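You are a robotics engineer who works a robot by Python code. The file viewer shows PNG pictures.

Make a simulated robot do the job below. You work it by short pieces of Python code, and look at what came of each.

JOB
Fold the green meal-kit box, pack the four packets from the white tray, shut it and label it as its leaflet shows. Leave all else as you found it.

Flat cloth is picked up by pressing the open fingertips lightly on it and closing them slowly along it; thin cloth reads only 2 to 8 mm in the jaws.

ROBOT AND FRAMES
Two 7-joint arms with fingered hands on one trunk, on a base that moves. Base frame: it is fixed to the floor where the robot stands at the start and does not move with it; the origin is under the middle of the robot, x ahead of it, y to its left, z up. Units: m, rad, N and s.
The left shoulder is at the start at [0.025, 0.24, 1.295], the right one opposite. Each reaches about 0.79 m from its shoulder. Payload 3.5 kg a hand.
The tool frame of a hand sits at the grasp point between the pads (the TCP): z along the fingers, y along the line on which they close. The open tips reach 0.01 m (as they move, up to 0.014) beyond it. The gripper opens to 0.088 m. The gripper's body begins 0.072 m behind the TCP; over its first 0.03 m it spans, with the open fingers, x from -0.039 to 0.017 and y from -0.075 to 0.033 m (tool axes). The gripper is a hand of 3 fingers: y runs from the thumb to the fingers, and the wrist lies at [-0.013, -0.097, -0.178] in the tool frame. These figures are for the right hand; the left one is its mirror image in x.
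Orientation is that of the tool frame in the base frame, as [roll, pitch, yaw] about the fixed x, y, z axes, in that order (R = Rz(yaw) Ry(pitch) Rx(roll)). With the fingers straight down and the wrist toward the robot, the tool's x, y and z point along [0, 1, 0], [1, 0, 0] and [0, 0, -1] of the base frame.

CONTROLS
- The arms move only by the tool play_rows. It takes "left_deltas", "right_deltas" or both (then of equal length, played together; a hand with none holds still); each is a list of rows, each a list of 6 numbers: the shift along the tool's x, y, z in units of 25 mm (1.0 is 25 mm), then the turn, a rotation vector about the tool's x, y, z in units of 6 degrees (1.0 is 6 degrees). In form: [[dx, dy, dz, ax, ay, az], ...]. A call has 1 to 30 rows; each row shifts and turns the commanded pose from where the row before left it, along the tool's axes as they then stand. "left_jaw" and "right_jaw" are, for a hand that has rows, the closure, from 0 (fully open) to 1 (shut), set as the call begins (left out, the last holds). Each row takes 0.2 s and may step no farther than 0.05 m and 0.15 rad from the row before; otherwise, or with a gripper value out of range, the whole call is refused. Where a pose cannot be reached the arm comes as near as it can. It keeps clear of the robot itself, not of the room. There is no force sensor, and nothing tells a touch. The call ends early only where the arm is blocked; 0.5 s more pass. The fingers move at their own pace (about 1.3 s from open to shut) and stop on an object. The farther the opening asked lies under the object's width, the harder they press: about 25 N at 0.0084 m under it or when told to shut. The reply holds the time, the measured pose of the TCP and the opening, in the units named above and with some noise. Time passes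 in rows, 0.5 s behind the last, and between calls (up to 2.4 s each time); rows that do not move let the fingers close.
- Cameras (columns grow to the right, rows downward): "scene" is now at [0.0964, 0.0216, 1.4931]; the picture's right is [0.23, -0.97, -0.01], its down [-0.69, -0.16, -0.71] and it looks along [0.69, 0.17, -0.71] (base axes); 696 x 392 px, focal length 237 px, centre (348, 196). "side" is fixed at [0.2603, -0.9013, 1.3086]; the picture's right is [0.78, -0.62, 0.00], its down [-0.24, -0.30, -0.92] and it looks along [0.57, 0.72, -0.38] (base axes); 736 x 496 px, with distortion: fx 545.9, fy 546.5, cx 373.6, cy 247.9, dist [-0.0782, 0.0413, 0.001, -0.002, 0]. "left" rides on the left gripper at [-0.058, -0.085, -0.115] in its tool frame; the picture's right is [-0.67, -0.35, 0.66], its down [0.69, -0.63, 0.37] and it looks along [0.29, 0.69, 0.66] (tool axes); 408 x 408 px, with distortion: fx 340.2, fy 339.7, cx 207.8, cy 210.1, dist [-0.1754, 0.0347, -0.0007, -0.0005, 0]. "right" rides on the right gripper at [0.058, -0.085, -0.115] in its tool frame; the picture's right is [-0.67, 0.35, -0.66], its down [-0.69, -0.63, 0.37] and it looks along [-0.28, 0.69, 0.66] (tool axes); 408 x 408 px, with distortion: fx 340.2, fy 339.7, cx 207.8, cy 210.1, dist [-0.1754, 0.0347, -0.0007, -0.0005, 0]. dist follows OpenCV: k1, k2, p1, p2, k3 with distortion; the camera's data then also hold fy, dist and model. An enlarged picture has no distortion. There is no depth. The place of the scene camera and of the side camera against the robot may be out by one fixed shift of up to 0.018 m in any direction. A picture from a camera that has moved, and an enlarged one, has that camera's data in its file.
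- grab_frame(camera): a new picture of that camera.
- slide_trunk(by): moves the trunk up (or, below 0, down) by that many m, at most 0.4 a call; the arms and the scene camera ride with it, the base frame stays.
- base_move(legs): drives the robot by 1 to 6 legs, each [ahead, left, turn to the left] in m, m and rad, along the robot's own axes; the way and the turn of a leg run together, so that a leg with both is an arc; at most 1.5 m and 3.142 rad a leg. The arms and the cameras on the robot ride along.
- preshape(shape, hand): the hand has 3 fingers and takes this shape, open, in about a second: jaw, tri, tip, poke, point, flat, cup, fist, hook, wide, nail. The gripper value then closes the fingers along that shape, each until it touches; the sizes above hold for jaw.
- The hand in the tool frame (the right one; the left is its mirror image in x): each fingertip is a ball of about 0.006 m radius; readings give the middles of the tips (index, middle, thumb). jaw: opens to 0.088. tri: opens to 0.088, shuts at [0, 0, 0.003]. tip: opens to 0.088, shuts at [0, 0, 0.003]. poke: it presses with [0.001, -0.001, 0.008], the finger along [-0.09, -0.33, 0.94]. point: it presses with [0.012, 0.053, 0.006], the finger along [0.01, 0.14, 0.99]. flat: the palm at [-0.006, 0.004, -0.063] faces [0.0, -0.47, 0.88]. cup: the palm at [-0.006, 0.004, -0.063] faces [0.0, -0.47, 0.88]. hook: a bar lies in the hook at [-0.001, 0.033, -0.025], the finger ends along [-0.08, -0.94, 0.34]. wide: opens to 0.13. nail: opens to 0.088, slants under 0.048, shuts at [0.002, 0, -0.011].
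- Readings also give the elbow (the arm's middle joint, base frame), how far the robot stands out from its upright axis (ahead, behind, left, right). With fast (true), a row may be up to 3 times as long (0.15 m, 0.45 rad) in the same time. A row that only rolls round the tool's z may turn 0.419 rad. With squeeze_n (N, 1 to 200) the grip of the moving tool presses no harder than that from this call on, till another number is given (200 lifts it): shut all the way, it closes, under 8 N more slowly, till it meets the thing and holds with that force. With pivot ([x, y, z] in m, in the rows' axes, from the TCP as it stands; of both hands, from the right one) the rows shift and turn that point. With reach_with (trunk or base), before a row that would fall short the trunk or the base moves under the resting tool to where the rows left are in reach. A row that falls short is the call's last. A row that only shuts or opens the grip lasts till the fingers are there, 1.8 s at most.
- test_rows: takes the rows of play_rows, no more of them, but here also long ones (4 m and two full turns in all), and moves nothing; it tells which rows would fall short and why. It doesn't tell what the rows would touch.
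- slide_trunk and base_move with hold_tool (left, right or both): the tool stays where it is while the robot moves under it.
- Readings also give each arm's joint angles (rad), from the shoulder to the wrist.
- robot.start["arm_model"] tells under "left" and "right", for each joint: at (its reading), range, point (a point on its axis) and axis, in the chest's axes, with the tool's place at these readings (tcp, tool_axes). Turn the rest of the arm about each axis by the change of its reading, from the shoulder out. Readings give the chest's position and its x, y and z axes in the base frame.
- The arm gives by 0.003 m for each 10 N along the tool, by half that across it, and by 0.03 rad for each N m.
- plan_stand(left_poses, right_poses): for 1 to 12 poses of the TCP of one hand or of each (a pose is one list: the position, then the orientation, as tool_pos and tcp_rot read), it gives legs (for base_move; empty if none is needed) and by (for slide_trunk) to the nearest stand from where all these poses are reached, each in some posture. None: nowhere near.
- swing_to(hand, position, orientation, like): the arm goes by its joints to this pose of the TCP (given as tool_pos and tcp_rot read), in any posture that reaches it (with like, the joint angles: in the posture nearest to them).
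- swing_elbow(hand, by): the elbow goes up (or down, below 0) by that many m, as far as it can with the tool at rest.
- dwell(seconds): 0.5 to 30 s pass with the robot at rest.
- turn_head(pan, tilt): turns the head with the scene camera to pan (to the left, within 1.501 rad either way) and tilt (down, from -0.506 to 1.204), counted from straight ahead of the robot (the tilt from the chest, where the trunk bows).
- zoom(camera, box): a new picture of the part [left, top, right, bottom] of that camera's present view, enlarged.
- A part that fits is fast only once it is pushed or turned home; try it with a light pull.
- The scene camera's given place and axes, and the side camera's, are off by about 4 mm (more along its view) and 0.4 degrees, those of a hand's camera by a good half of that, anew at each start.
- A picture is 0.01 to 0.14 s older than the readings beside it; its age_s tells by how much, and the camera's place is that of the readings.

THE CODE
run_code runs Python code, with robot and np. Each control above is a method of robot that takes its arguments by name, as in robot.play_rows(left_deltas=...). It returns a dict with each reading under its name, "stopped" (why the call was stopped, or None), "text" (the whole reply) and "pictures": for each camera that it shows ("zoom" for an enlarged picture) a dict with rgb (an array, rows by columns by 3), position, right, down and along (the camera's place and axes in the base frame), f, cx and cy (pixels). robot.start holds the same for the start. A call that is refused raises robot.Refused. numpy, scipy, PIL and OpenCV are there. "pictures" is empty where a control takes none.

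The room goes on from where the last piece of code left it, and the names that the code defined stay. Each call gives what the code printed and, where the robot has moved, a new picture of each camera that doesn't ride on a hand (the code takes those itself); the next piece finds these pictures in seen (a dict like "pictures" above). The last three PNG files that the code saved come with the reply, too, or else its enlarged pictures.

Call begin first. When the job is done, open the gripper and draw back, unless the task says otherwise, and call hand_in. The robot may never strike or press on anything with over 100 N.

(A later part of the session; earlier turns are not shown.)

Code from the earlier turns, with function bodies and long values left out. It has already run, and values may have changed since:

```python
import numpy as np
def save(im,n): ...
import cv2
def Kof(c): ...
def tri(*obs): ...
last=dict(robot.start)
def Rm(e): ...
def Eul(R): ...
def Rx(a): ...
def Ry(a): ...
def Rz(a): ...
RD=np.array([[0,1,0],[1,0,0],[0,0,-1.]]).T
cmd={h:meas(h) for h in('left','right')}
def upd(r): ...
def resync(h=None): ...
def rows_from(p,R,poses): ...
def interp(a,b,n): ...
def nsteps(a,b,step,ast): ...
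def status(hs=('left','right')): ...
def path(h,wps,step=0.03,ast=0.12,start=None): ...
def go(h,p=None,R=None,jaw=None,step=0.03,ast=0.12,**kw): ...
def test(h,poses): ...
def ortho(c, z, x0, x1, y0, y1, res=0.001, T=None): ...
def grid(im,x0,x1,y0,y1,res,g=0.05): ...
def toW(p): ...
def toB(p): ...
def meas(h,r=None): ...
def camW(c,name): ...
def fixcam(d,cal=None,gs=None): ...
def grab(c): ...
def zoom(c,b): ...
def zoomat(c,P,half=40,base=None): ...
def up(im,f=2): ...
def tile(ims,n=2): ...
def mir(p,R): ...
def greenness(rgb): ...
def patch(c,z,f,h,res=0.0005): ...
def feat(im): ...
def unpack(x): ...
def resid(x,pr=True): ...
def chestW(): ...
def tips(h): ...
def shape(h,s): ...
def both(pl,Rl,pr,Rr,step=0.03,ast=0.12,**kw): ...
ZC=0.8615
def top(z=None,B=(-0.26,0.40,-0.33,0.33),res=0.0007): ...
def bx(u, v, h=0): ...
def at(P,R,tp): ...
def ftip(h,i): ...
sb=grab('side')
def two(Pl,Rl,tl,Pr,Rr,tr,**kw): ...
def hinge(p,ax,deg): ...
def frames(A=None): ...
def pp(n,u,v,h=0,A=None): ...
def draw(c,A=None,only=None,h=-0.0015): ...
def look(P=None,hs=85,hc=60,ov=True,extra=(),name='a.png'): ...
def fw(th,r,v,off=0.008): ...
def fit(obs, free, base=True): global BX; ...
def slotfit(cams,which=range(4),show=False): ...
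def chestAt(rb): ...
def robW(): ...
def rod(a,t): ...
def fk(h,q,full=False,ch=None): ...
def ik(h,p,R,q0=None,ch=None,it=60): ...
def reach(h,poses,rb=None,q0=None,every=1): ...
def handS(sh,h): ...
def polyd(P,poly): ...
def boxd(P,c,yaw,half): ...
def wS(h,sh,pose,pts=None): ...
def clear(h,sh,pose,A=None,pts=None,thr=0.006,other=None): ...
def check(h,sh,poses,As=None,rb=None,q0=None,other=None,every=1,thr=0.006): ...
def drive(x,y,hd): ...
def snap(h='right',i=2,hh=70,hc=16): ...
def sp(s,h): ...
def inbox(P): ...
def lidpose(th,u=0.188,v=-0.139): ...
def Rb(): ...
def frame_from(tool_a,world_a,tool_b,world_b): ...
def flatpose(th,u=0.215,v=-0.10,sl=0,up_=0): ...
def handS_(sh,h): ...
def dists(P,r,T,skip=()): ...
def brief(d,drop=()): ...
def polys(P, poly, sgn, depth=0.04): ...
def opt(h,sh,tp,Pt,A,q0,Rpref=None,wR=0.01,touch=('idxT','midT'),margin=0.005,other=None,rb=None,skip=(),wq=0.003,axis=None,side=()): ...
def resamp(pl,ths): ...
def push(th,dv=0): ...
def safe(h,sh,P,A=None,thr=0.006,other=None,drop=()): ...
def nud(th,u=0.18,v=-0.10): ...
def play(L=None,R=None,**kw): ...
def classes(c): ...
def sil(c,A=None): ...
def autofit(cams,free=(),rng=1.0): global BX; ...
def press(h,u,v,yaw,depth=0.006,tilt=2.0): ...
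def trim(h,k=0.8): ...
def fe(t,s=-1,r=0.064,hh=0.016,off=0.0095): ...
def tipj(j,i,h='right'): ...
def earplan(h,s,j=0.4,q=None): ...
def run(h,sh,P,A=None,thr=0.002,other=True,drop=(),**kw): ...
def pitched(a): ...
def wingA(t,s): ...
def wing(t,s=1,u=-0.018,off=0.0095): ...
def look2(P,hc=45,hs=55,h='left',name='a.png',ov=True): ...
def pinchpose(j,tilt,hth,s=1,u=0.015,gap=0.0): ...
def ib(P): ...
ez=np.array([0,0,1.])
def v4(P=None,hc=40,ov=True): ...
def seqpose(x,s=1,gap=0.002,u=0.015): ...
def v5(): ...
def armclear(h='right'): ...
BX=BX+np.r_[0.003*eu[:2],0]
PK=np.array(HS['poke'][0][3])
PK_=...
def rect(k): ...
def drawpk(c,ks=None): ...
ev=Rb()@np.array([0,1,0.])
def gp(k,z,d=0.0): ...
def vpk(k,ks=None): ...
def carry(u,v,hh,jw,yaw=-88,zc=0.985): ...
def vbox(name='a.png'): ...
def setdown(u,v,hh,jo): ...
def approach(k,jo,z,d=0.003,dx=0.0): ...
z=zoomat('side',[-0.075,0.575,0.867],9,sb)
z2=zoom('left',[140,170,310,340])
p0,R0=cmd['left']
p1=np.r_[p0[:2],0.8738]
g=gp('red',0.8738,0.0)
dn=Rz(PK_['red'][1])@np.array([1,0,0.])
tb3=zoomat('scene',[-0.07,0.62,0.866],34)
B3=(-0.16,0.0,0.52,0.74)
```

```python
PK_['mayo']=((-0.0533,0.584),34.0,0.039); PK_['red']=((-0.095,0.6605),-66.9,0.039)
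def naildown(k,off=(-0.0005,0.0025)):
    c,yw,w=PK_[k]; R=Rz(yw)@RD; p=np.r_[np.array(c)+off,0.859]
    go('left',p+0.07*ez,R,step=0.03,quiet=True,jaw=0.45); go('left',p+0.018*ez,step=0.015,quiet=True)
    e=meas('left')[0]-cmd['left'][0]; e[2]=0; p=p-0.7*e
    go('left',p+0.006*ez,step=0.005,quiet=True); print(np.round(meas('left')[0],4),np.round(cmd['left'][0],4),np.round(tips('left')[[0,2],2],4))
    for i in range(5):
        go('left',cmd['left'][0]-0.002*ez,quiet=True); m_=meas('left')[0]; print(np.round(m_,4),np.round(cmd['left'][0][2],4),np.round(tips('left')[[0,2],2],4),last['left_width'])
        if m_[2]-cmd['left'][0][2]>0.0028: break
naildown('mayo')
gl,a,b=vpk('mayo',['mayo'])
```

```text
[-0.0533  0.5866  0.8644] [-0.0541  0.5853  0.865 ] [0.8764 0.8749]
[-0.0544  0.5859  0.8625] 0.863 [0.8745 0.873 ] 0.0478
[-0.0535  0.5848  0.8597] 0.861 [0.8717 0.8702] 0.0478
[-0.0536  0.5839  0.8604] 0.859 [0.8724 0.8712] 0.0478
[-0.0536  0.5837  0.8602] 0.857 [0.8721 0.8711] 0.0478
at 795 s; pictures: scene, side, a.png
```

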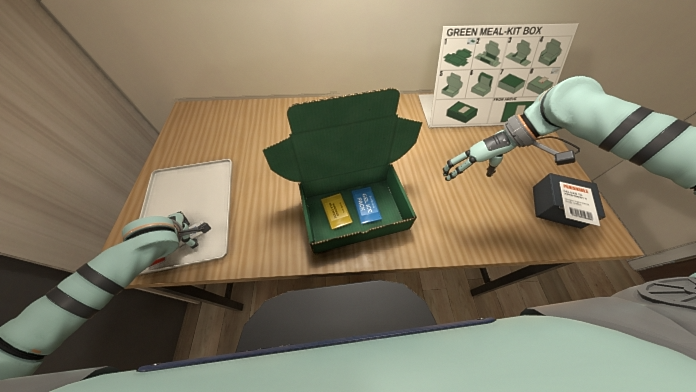

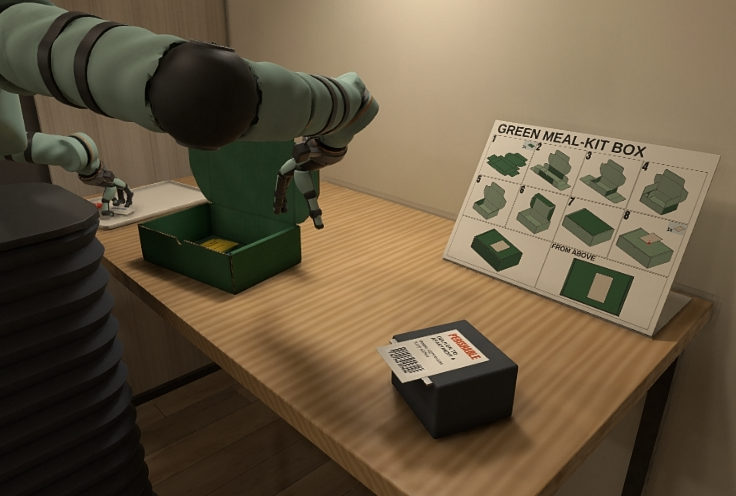

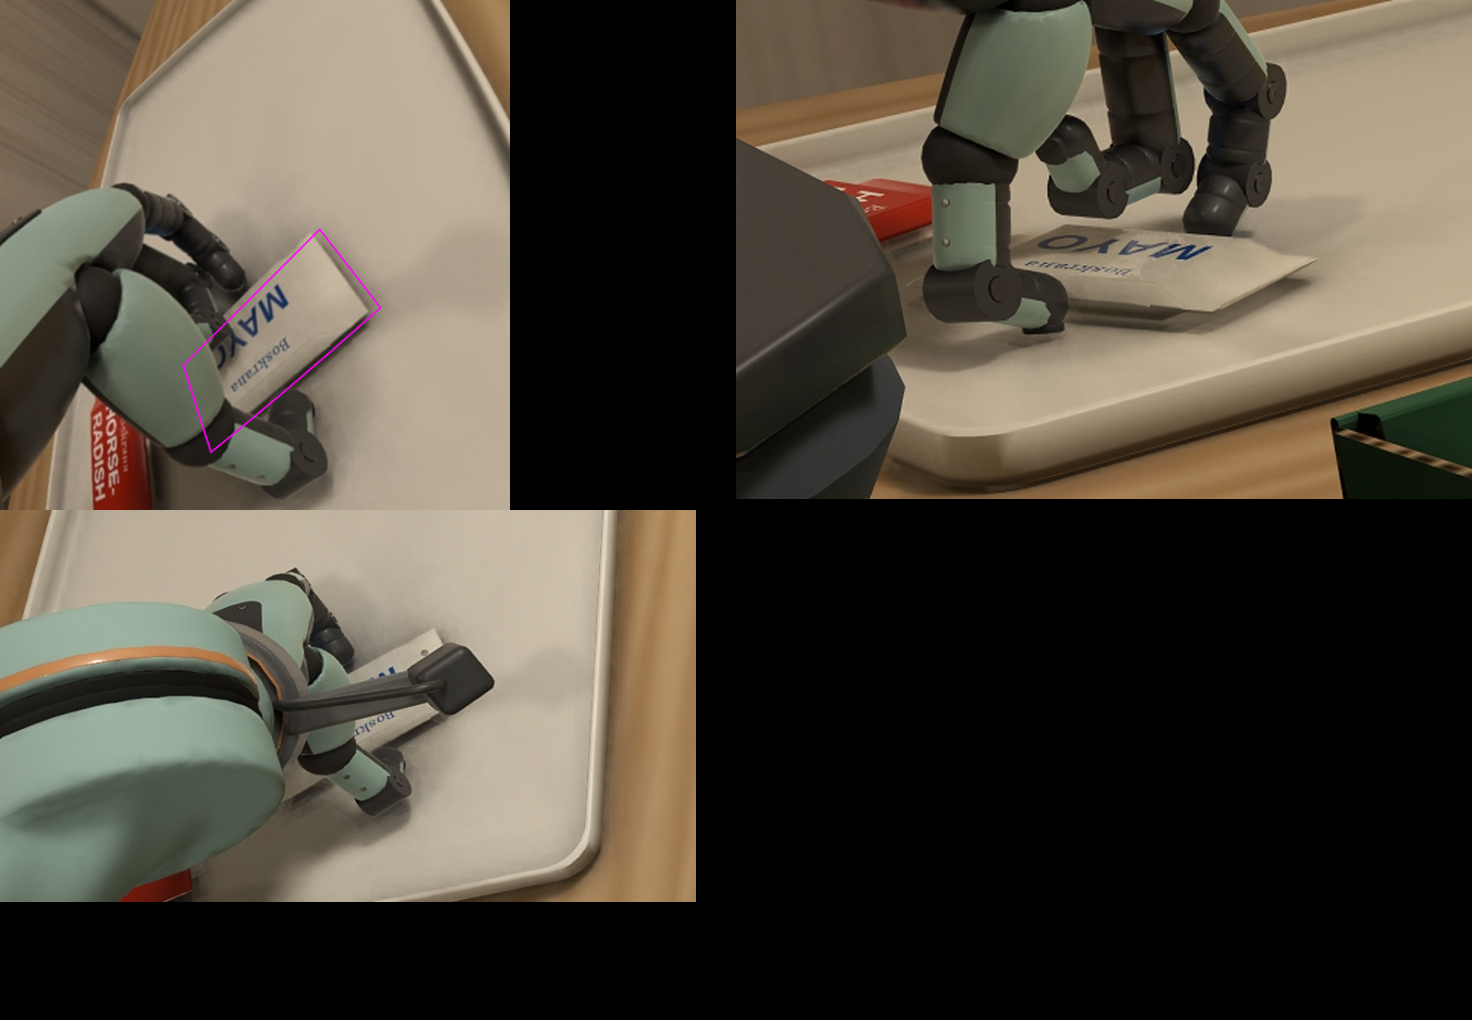

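```python
go('left',cmd['left'][0]+0.0012*ez,quiet=True)
go('left',jaw=1.0,squeeze_n=5,quiet=True); print(last['left_width']); upd(robot.dwell(seconds=0.8)); print(last['left_width'],np.array(last['left_fingertips']))
go('left',cmd['left'][0]+0.03*ez,step=0.006,quiet=True); print(last['left_width']); upd(robot.dwell(seconds=1.5)); print(last['left_width'],np.array(last['left_fingertips']))
gl,a,b=vpk('mayo',['red'])
```

```text
0.0387
0.0359 [[-0.0012  0.023  -0.0111]
 [ 0.0086 -0.0031 -0.0454]
 [-0.0004 -0.0259 -0.0111]]
0.0324
0.0324 [[-0.0007  0.0213 -0.0098]
 [ 0.0081 -0.0026 -0.0484]
 [-0.0011 -0.0246 -0.0109]]
at 799 s; pictures: scene, side, a.png
```

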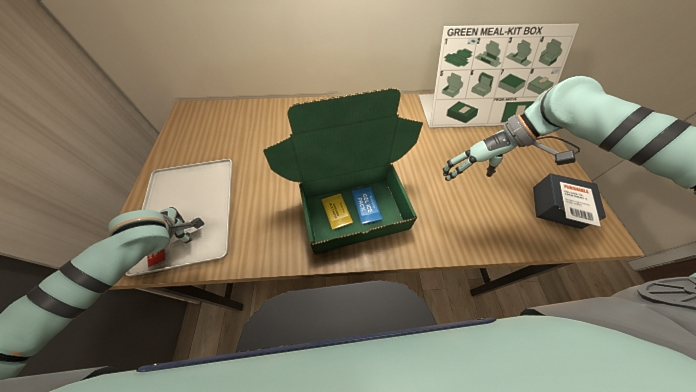

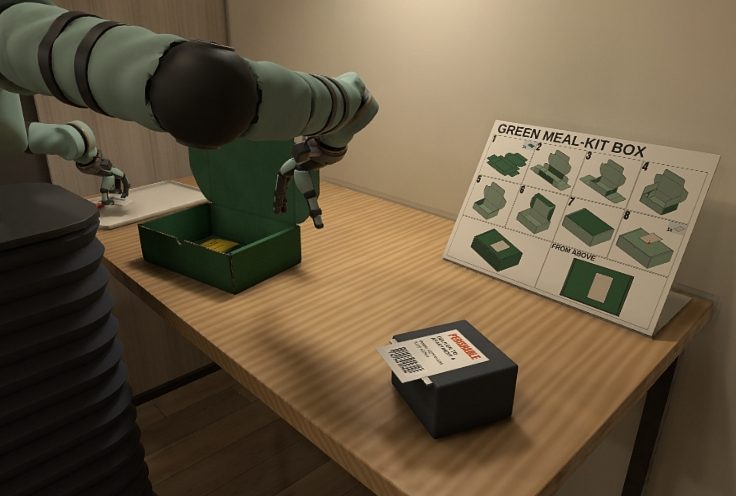

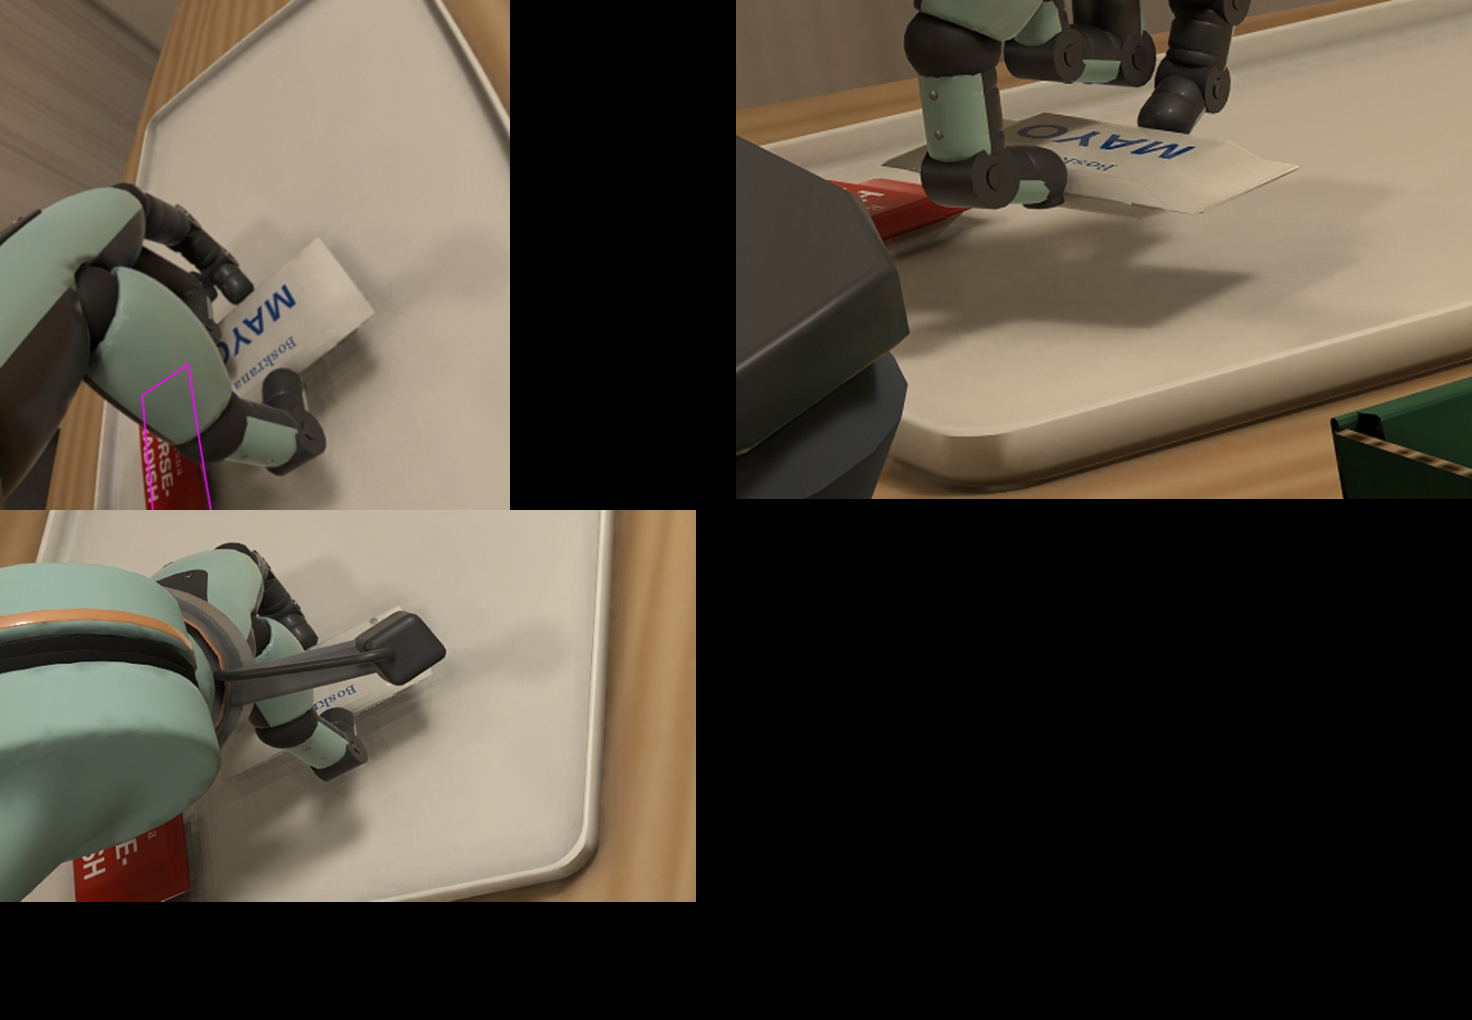

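```python
def boxtop(h=0.015,c=None,res=0.0003,ext=(0.11,0.15)):
    c=c or zoomat('scene',bx(0,0,0.02),46)
    Bb=(-ext[0],ext[0],-ext[1],ext[1])
    return grid(ortho(c,h,*Bb,res,T=(bx(0,0,0),Rb())),*Bb,res)
save(boxtop(),'a.png')
```

```text
at 799 s; pictures: a.png
```

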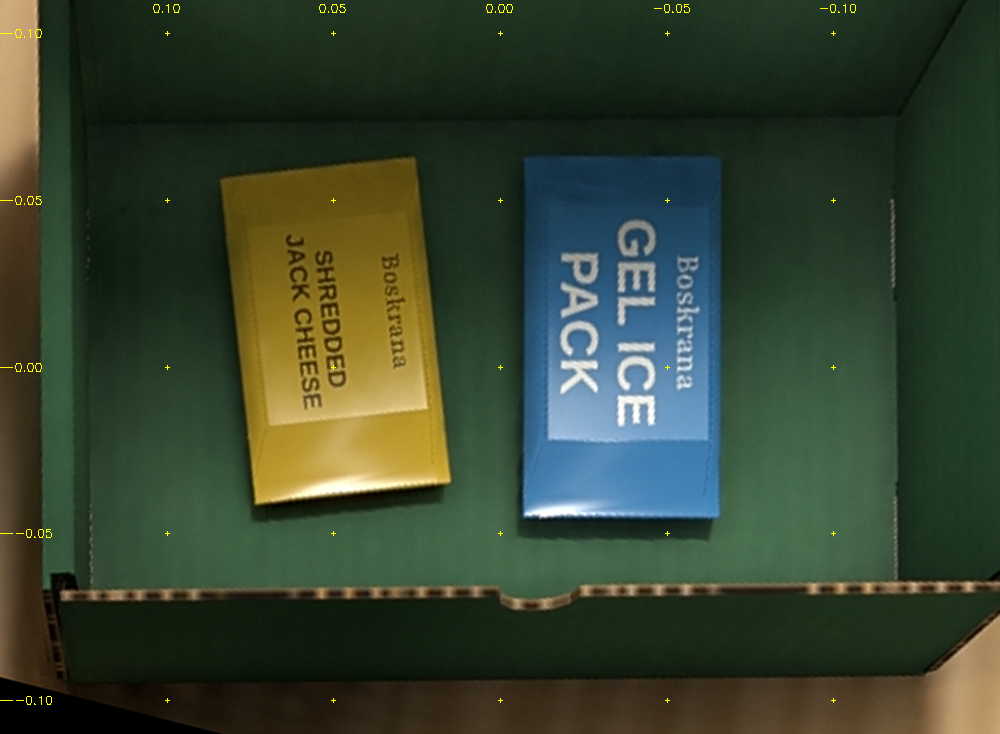

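```python
def carry2(u,v,hh,yaw,zc=0.965):
    R=Rb()@Rz(yaw)@RD; p0=cmd['left'][0]
    P=path('left',[(np.r_[p0[:2],zc],None),(bx(-0.012,0.27,zc-ZC),R),(bx(u,v,zc-ZC),R)],step=0.018,ast=0.08)
    run('left','nail3',P,quiet=True,thr=0.008); print('width',last['left_width'])
    P=path('left',[(bx(u,v,hh+0.010),R)],step=0.012)
    run('left','nail3',P,quiet=True,thr=0.004,drop=('-0','table')); status(('left',))
carry2(0.014,0.050,0.0135,-84)
_=vbox()
```

```text
width 0.0323
left p [-0.0119  0.196   0.8868] err mm [-1.2  2.5  1.8] rot err deg [-0.   0.  -0.2] w 0.0323 q [0.728, 0.476, -1.072, 1.616, 1.288, -1.052, 0.009]
at 811 s; pictures: scene, side, a.png
```

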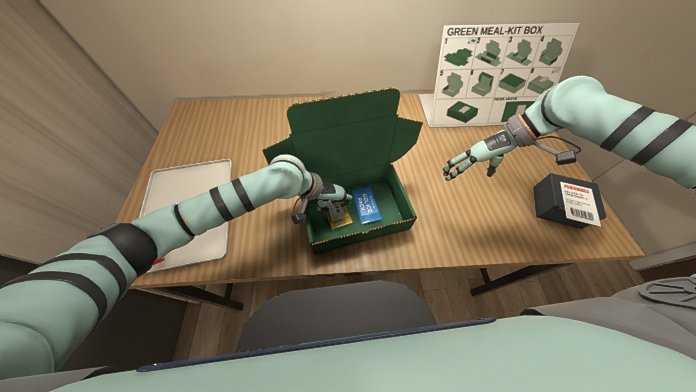

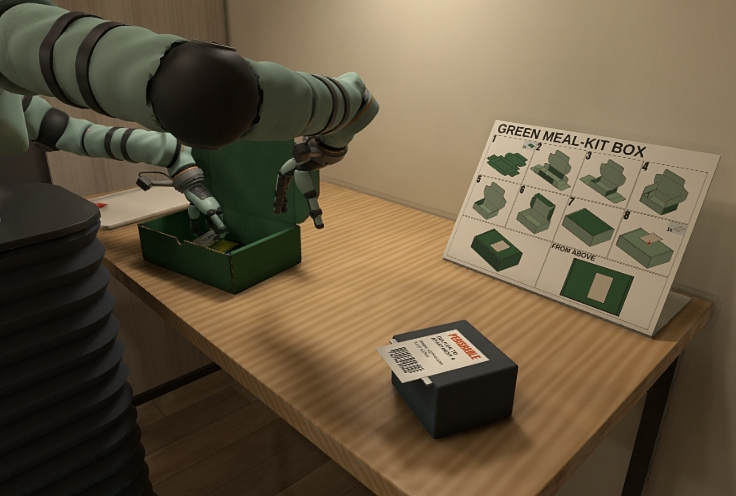

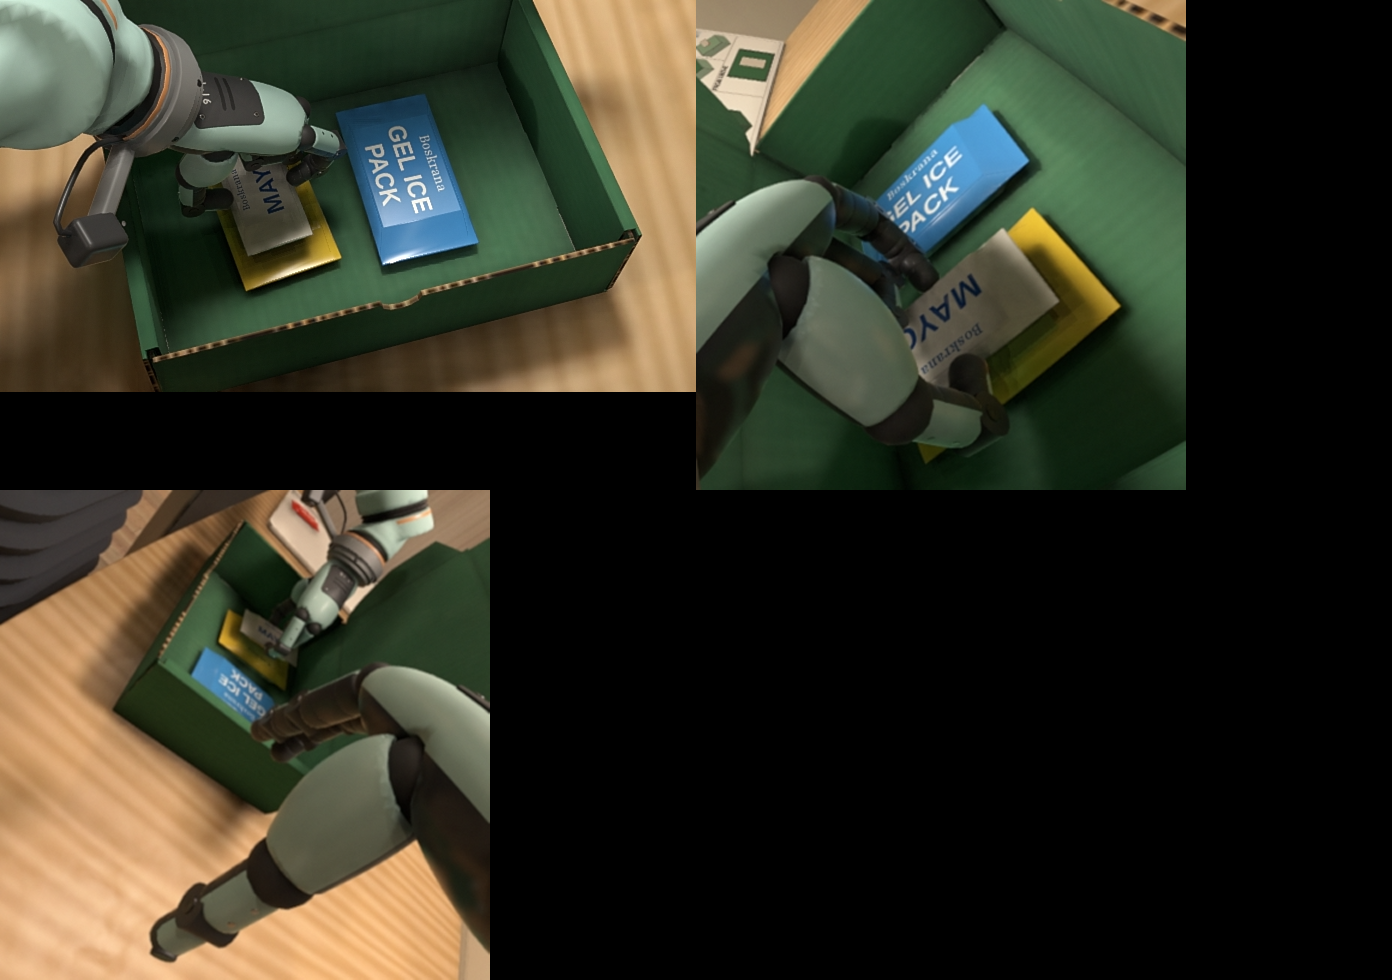

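```python
go('left',cmd['left'][0]-0.0105*ez-0.001*ev,step=0.004,quiet=True); status(('left',))
go('left',jaw=0.45,quiet=True); upd(robot.dwell(seconds=0.8)); print(last['left_width'])
go('left',cmd['left'][0]+0.015*ez,step=0.005,quiet=True); go('left',cmd['left'][0]+0.085*ez,step=0.02,quiet=True)
P=path('left',[(bx(-0.02,0.27,0.115),None),(np.r_[PK_['red'][0],0.96],Rz(PK_['red'][1])@RD)],step=0.035)
run('left','nail3',P,quiet=True,thr=0.008)
naildown('red',off=(-0.001,0.0015))
gl,a,b=vpk('red',['red'])
```

```text
left p [-0.0125  0.1953  0.8759] err mm [-2.   2.7  1.4] rot err deg [-0.   0.  -0.2] w 0.0323 q [0.717, 0.463, -1.077, 1.585, 1.279, -1.03, -0.021]
0.0481
[-0.095   0.6622  0.8652] [-0.0967  0.6611  0.865 ] [0.876 0.876]
[-0.0956  0.6638  0.8635] 0.863 [0.8743 0.8743] 0.0481
[-0.0958  0.6627  0.8597] 0.861 [0.8705 0.8705] 0.0481
[-0.0957  0.6624  0.8595] 0.859 [0.8702 0.8704] 0.0481
[-0.0956  0.6631  0.8604] 0.857 [0.8711 0.872 ] 0.0483
at 826 s; pictures: scene, side, a.png
```

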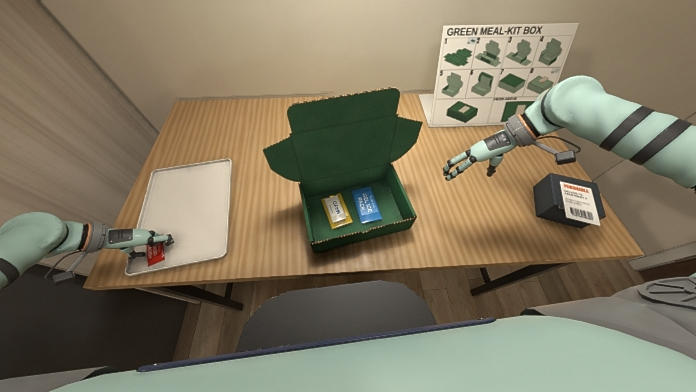

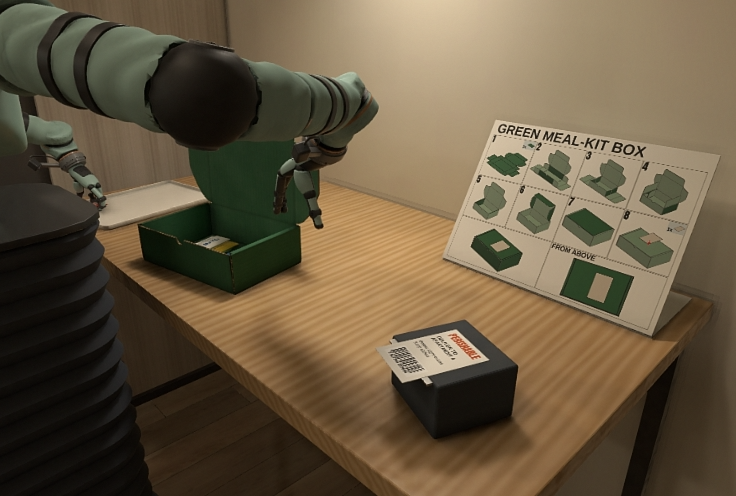

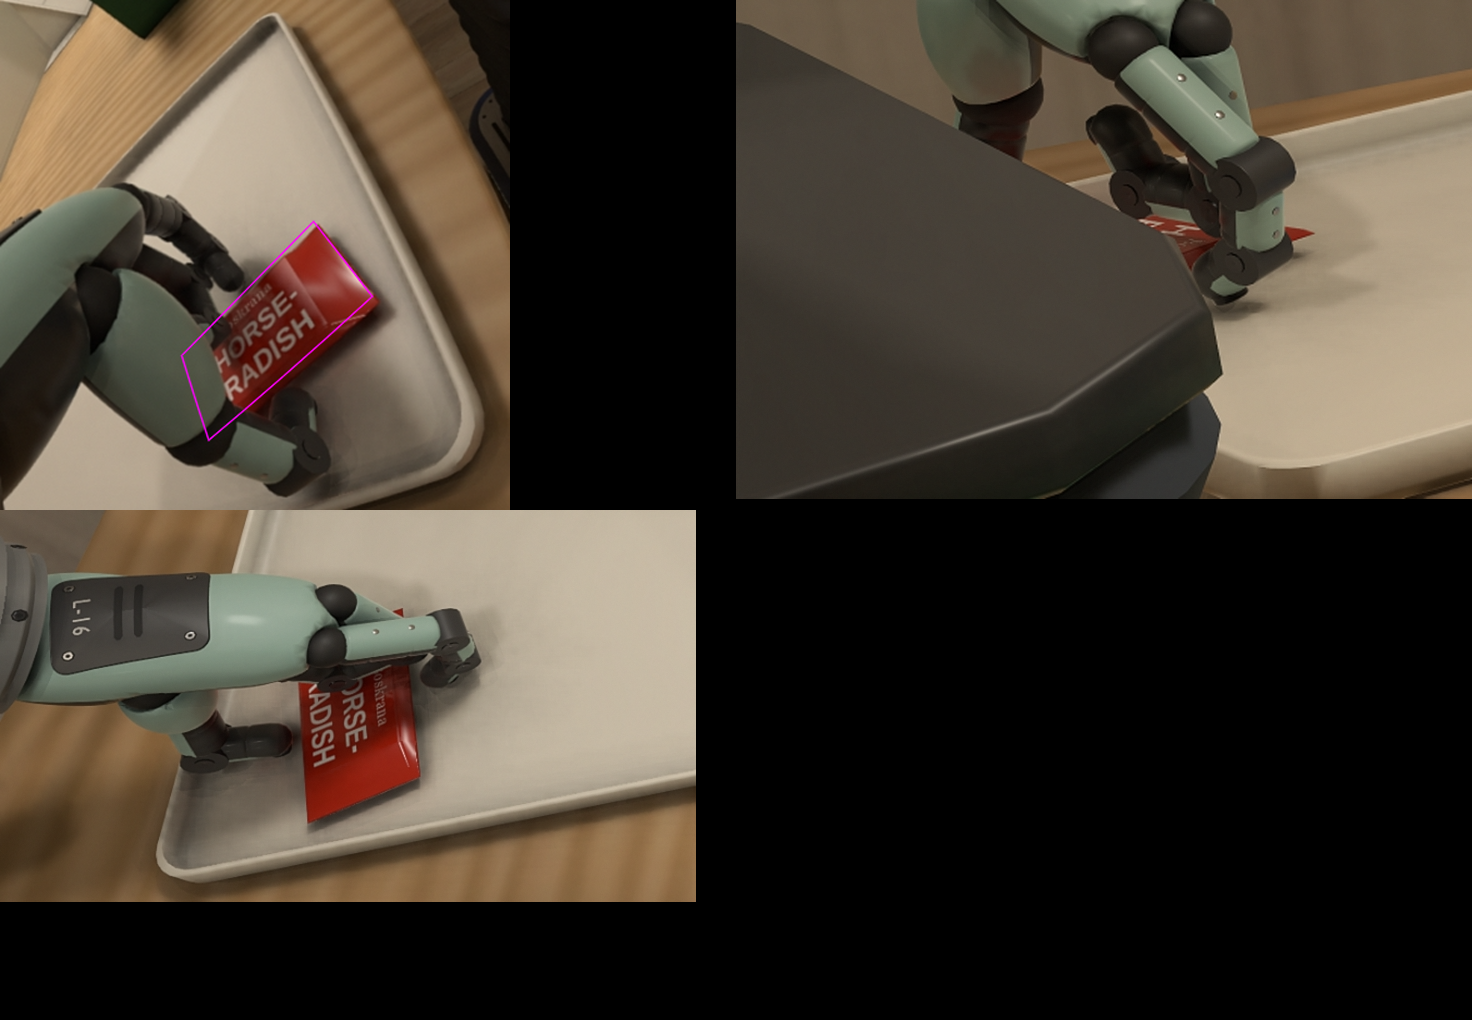

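```python
go('left',cmd['left'][0]+0.0012*ez,quiet=True)
go('left',jaw=1.0,squeeze_n=5,quiet=True); print(last['left_width']); upd(robot.dwell(seconds=0.8)); print(last['left_width'],np.array(last['left_fingertips']))
go('left',cmd['left'][0]+0.03*ez,step=0.006,quiet=True); print(last['left_width']); upd(robot.dwell(seconds=1.5)); print(last['left_width'],np.array(last['left_fingertips']))
gl,a,b=vpk('red',['red'])
```

```text
0.0391
0.0351 [[-0.0009  0.0226 -0.0105]
 [ 0.0079 -0.0027 -0.0444]
 [-0.0014 -0.0243 -0.0117]]
0.0331
0.0331 [[-0.0009  0.022  -0.0113]
 [ 0.0079 -0.0018 -0.0476]
 [-0.0014 -0.0243 -0.0117]]
at 831 s; pictures: scene, side, a.png
```

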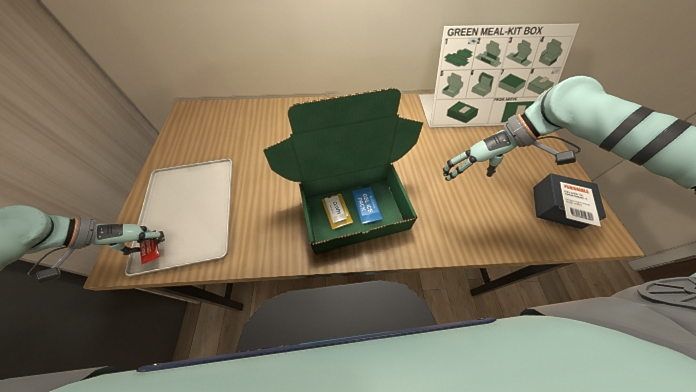

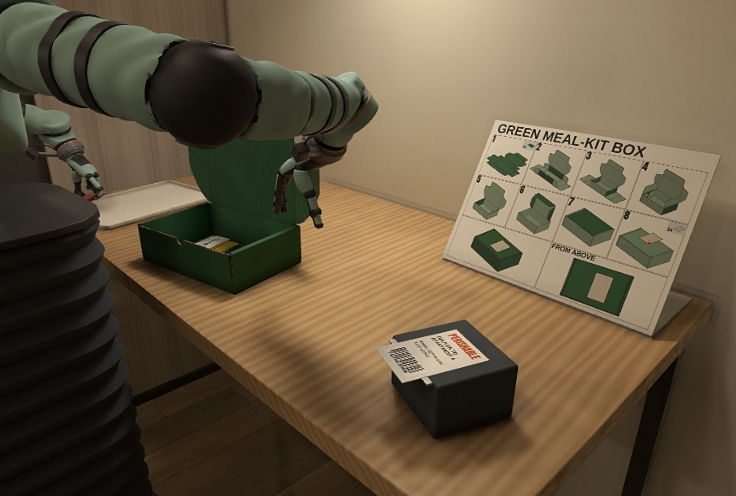

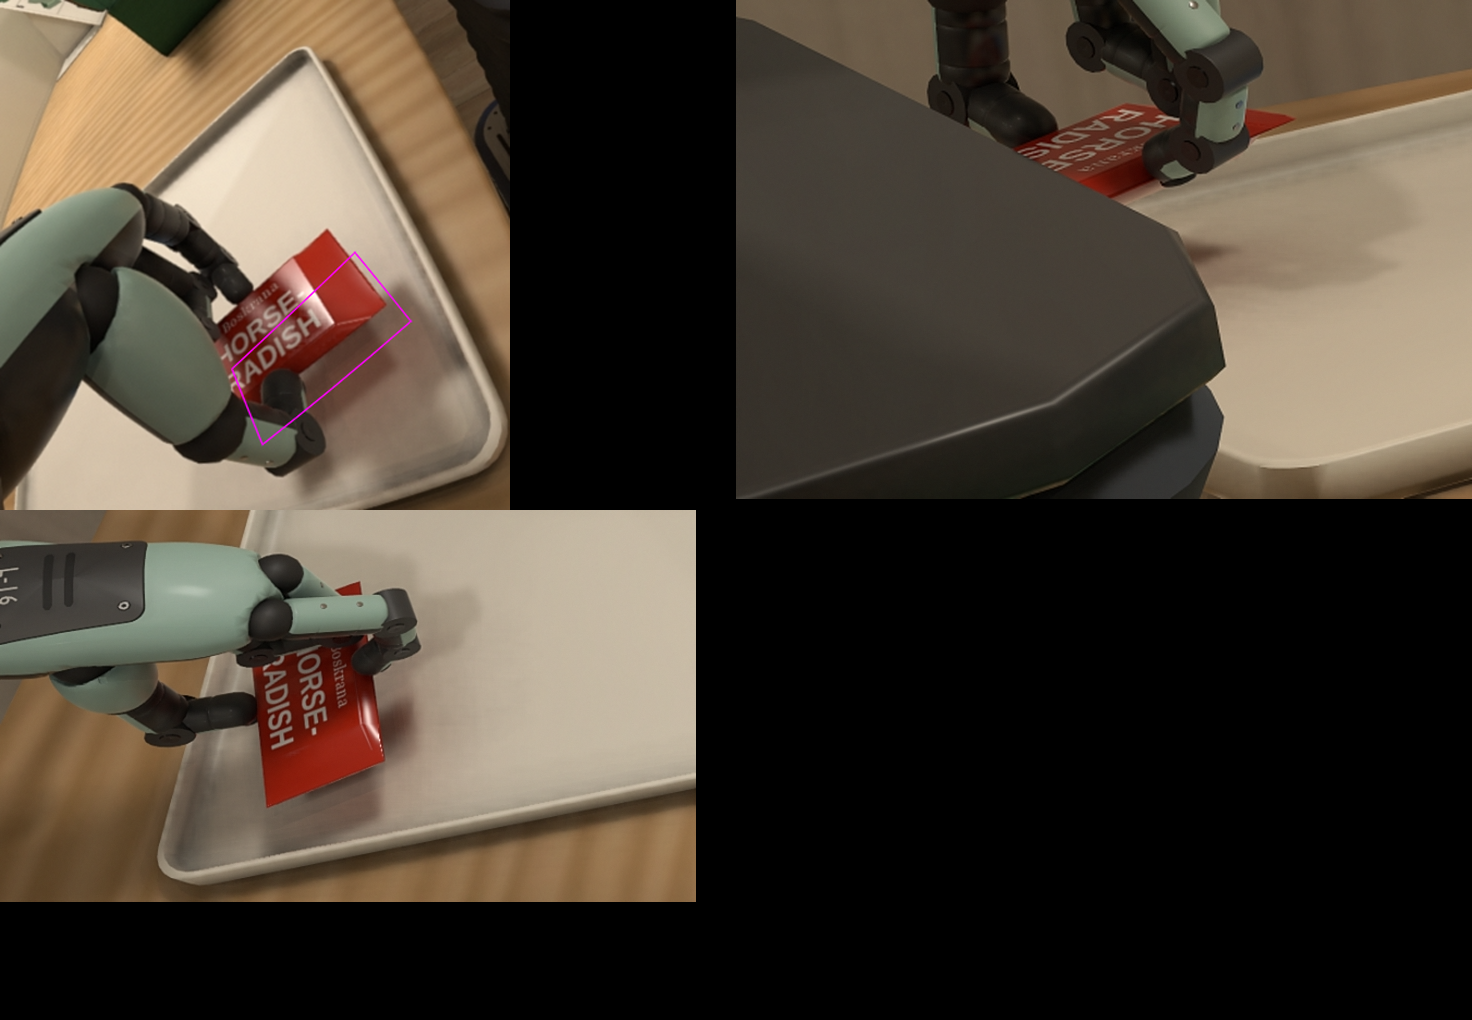

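```python
carry2(0.012,-0.038,0.0165,-89)
_=vbox()
```

```text
width 0.0323
left p [0.0025 0.1092 0.8886] err mm [-1.4  2.4  0.6] rot err deg [-0.2  0.1 -0.3] w 0.0317 q [0.862, 0.229, -1.115, 1.346, 1.332, -1.04, -0.07]
at 842 s; pictures: scene, side, a.png
```

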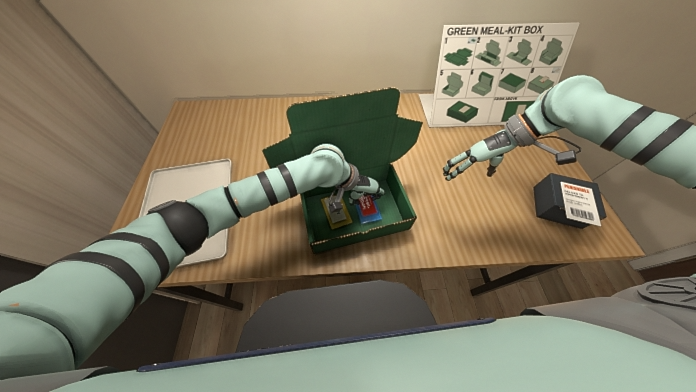

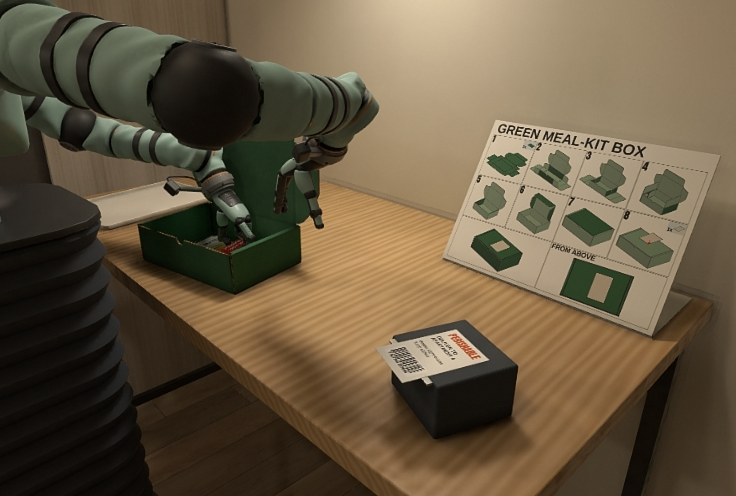

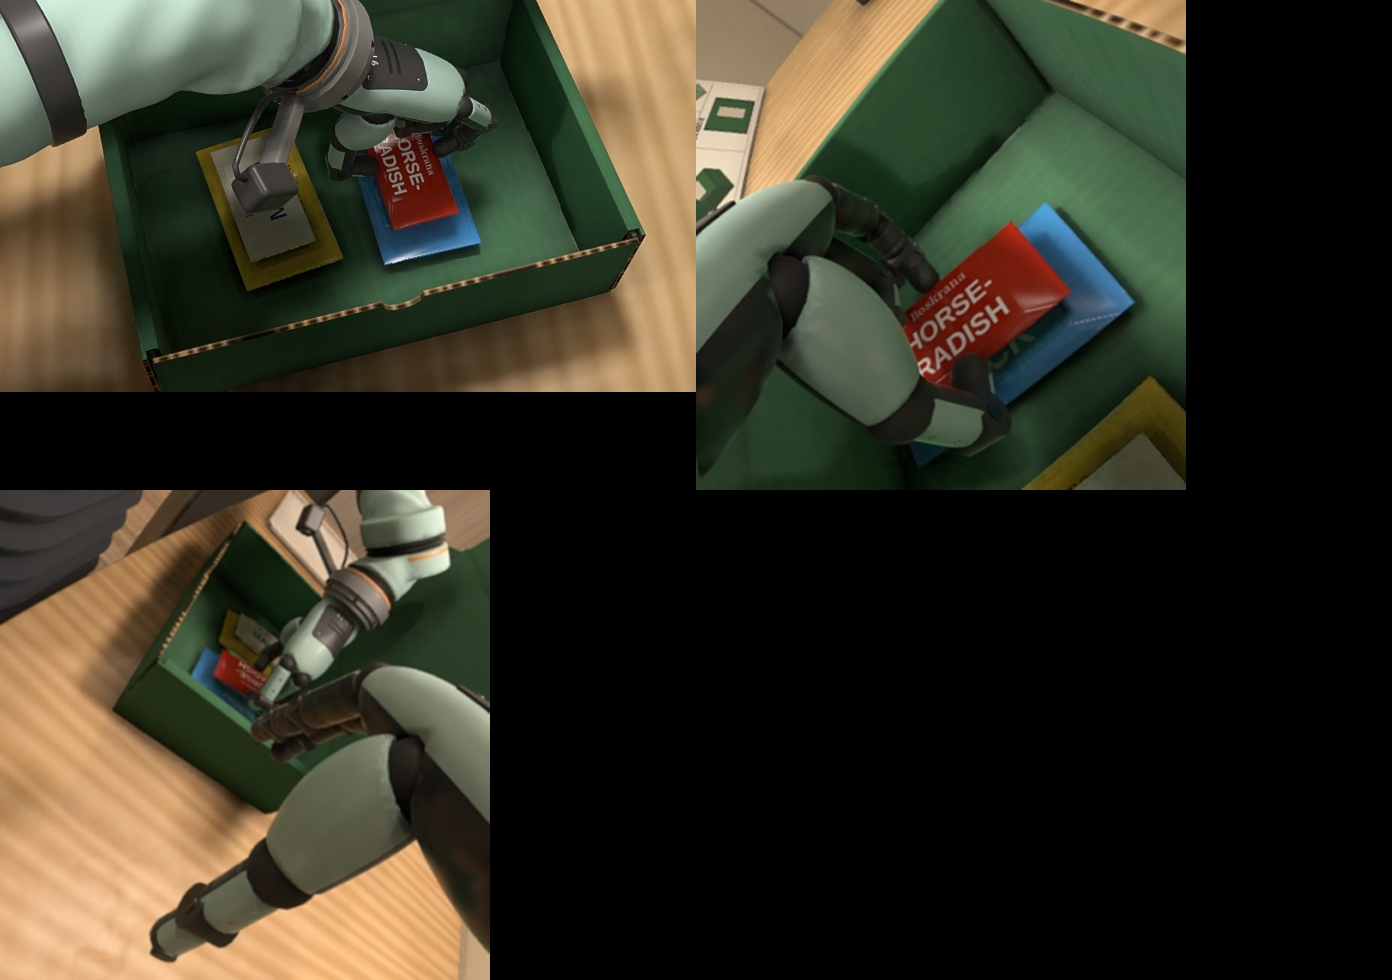

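```python
go('left',cmd['left'][0]-0.0105*ez,step=0.004,quiet=True); status(('left',))
go('left',jaw=0.45,quiet=True); upd(robot.dwell(seconds=0.8)); print(last['left_width'])
go('left',cmd['left'][0]+0.015*ez,step=0.005,quiet=True); go('left',cmd['left'][0]+0.085*ez,step=0.02,quiet=True)
P=path('left',[(bx(-0.04,0.27,0.15),Rb()@Rz(-70)@RD)],step=0.035)
run('left','nail3',P,quiet=True,thr=0.008,squeeze_n=200)
z1=zoom('side',[505,175,635,262]); z2=zoom('side',[545,235,655,325]); z3=zoom('side',[600,195,700,275])
save(tile([z1['rgb'],z2['rgb'],z3['rgb'],zoomat('scene',bx(0,0,0.02),46)['rgb']]),'a.png')
```

```text
left p [0.0034 0.11   0.878 ] err mm [-0.4  3.2  0.5] rot err deg [-0.3  0.1 -0.3] w 0.0317 q [0.85, 0.218, -1.121, 1.318, 1.325, -1.018, -0.099]
0.0486
at 849 s; pictures: scene, side, a.png
```

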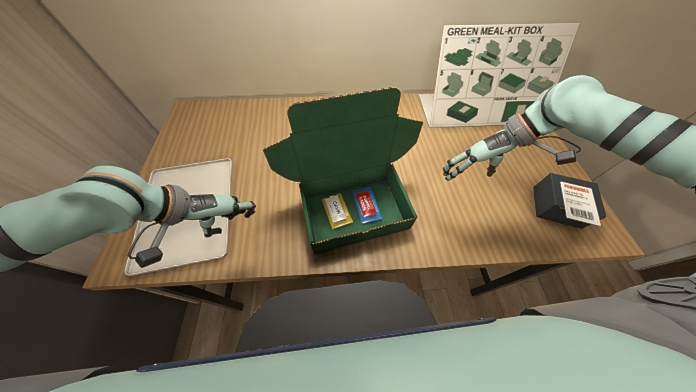

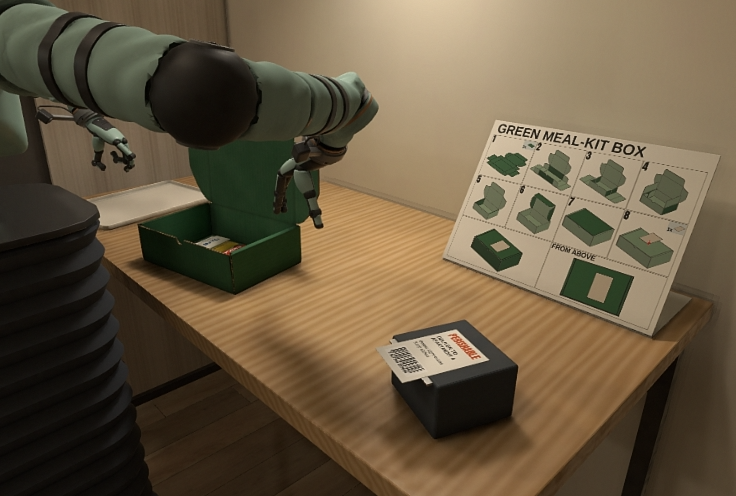

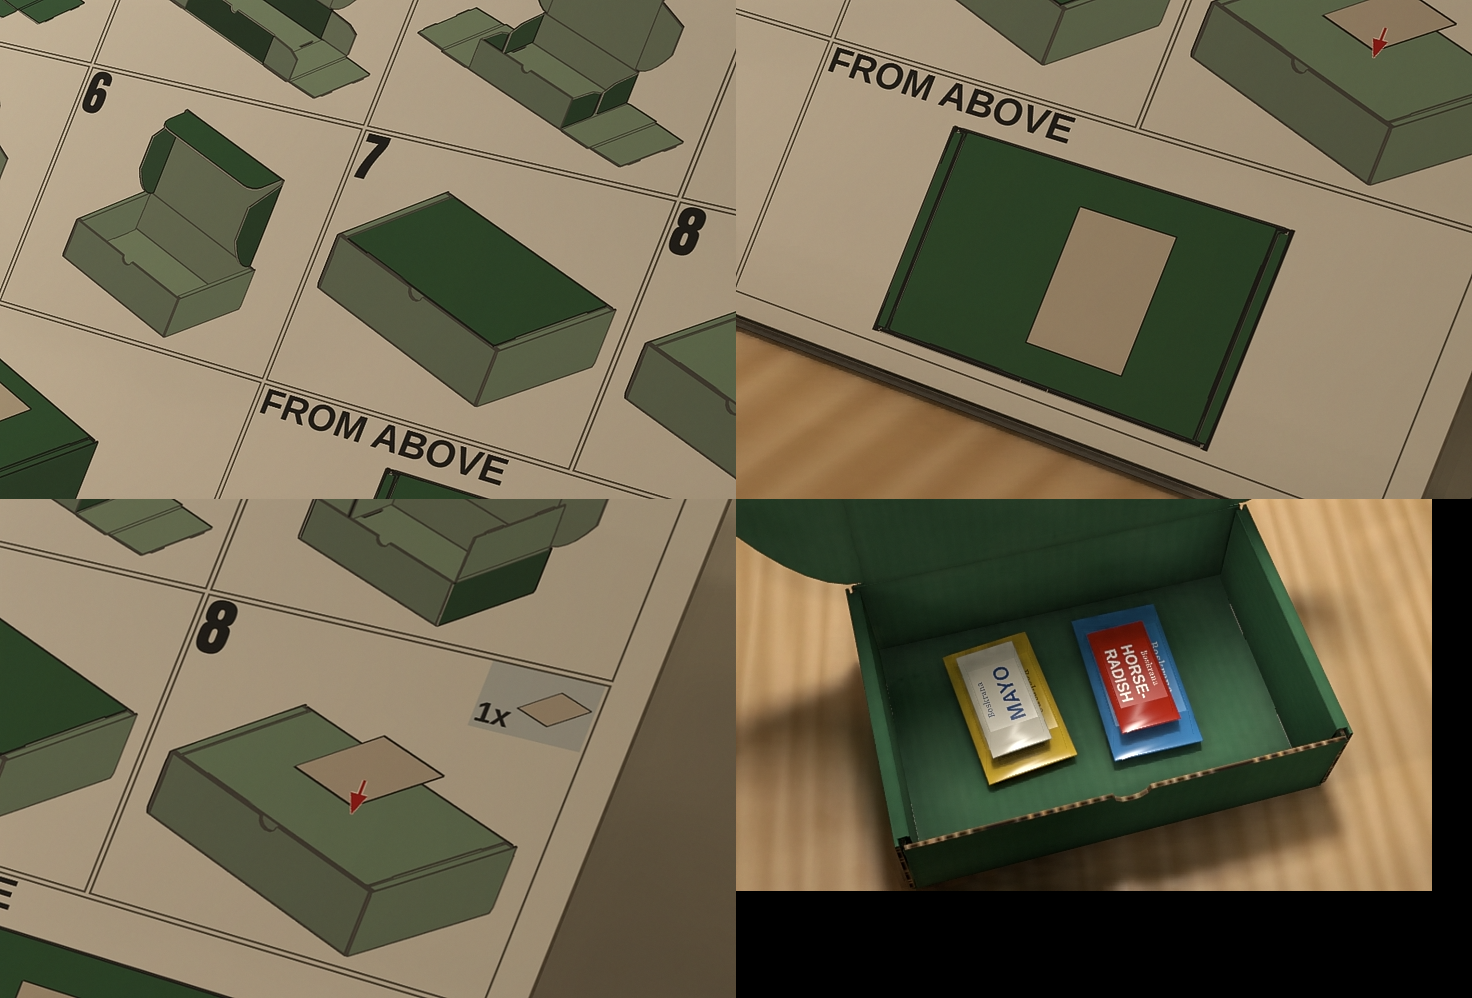

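```python
Hh=cv2.getPerspectiveTransform(np.float32([(219,126),(559,231),(471,450),(137,328)]),np.float32([(0.0895,0.1355),(0.0895,-0.1355),(-0.0895,-0.1355),(-0.0895,0.1355)]))
Lc=cv2.perspectiveTransform(np.float32([[(344,207),(441,237),(386,376),(290,342)]]),Hh)[0]; print(Lc,Lc.mean(0))
print(cv2.perspectiveTransform(np.float32([[(297,385)]]),Hh))
RBc=np.r_[bx(-0.43,0,0)[:2],BX[2]]; print(RBc); ch=chestAt(RBc)
def tuckpinch(v,T=0,hand=None,d=0.022):
    A={'T':T}; R=Rb()@Ry(-(T if hand is None else hand))@RD
    return at(pp('T',0.329+d,v,-0.0015,A),R,np.array([0,0,0.003]))
def flappose(D,s,d=0.05,sl=0.27):
    n='L' if s>0 else 'R'
    R=Rb()@Rz(-s*np.interp(D,[0,60,130],[108,90,68]))@Ry(-np.interp(D,[0,130],[48,45]))@RD
    return at(pp('D'+n,sl,s*(0.1212+d),-0.0095,{'D'+n:D}),R,PK*[-s,1,1])
for s,hA,hB in((1,'right','left'),(-1,'left','right')):
    pa=tuckpinch(0.06*s); q,e,ptsA=ik(hA,*pa,[0.8,0.4,-1,1.8,0.5,-2,1.8],ch); print(hA,np.round(q,2),round(e,4),brief(clear(hA,0.95,pa,None,ptsA,0.006)))
    q=[0.5,0.8,-0.6,1.5,2.2,-0.8,-0.9]
    for D in(-20,0,30,60,90,115,135):
        ps=flappose(D,s); q,e,pts=ik(hB,*ps,q,ch); print('  ',D,np.round(q,1),round(e,4),brief(clear(hB,'poke',ps,{'D'+('L' if s>0 else 'R'):max(D,0)},pts,0.01,(hA,0.95,pa,ptsA))))
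```

```text
[[ 0.0572  0.0185]
 [ 0.0578 -0.058 ]
 [-0.0582 -0.0587]
 [-0.0583  0.0181]] [-0.0004 -0.0201]
[[[-0.0884  0.0007]]]
[-0.4374  0.0613 10.7985]
right [ 1.23  0.15 -0.78  1.41  1.17 -2.12  1.8 ] 0.0 idxT-T:0 midT-T:0 thb2-T:5 thbT-T:1
   -20 [ 1.2  0.4 -0.2  0.1  2.8 -2.6 -0.9] 0.0468 
   0 [ 1.2  0.4  0.3  0.1  2.6 -2.7 -0.8] 0.0303 idx1-DL:1 idx2-DL:-1 idxT-DL:-1 mid2-DL:10
   30 [ 2.9  0.9 -0.6  0.1 -0.1 -0.8 -3. ] 1.208 idx1-DL:5 idx2-DL:1 idxT-DL:0 mid1-DL:9 mid2-DL:8
   60 [ 1.6  0.9 -2.3  1.3 -2.  -1.5  3. ] 0.2646 idx1-DL:9 idx2-DL:3 idxT-DL:0 mid1-DL:5 mid2-DL:5
   90 [ 1.7  0.8 -2.5  1.5 -1.6 -1.4  3. ] 0.2019 idx2-DL:4 idxT-DL:0 mid1-DL:2 mid2-DL:1
   115 [ 1.6  0.9 -2.4  1.6 -1.6 -1.1  3. ] 0.1592 idx2-DL:5 idxT-DL:0 mid1-DL:-1 mid2-DL:-2
   135 [ 1.6  0.9 -2.2  1.7 -1.6 -1.   3. ] 0.1314 idx2-DL:5 idxT-DL:0 mid1-DL:-3 mid2-DL:-4
left [ 1.23  0.15 -0.78  1.41  1.17 -2.12  1.8 ] 0.0 idxT-T:0 midT-T:0 thb2-T:5 thbT-T:1
   -20 [ 1.2  0.4 -0.1  0.1  2.8 -2.6 -0.9] 0.0469 
   0 [ 1.2  0.4  0.4  0.1  2.4 -2.7 -0.8] 0.0295 idx1-DR:1 idx2-DR:-1 idxT-DR:-1 mid2-DR:10
   30 [ 2.9  0.8 -0.6  0.1 -0.5 -2.3 -1.4] 1.1657 idx1-DR:5 idx2-DR:1 idxT-DR:0 mid1-DR:9 mid2-DR:8
   60 [ 2.9 -0.4 -1.4  0.1 -2.8  2.7 -3. ] 0.7546 idx1-DR:9 idx2-DR:3 idxT-DR:0 mid1-DR:5 mid2-DR:5
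   90 [ 2.9 -0.4 -1.1  0.1 -1.6  1.4 -3. ] 0.765 idx2-DR:4 idxT-DR:0 mid1-DR:2 mid2-DR:1
   115 [ 2.8 -0.4 -1.8  0.1 -2.8  2.8 -3. ] 0.6953 idx2-DR:5 idxT-DR:0 mid1-DR:-1 mid2-DR:-2
   135 [ 1.2 -0.4 -1.5  0.1 -1.7  0.6 -3. ] 0.3853 idx2-DR:5 idxT-DR:0 mid1-DR:-3 mid2-DR:-4
at 849 s; pictures: none, as the robot has not moved
```

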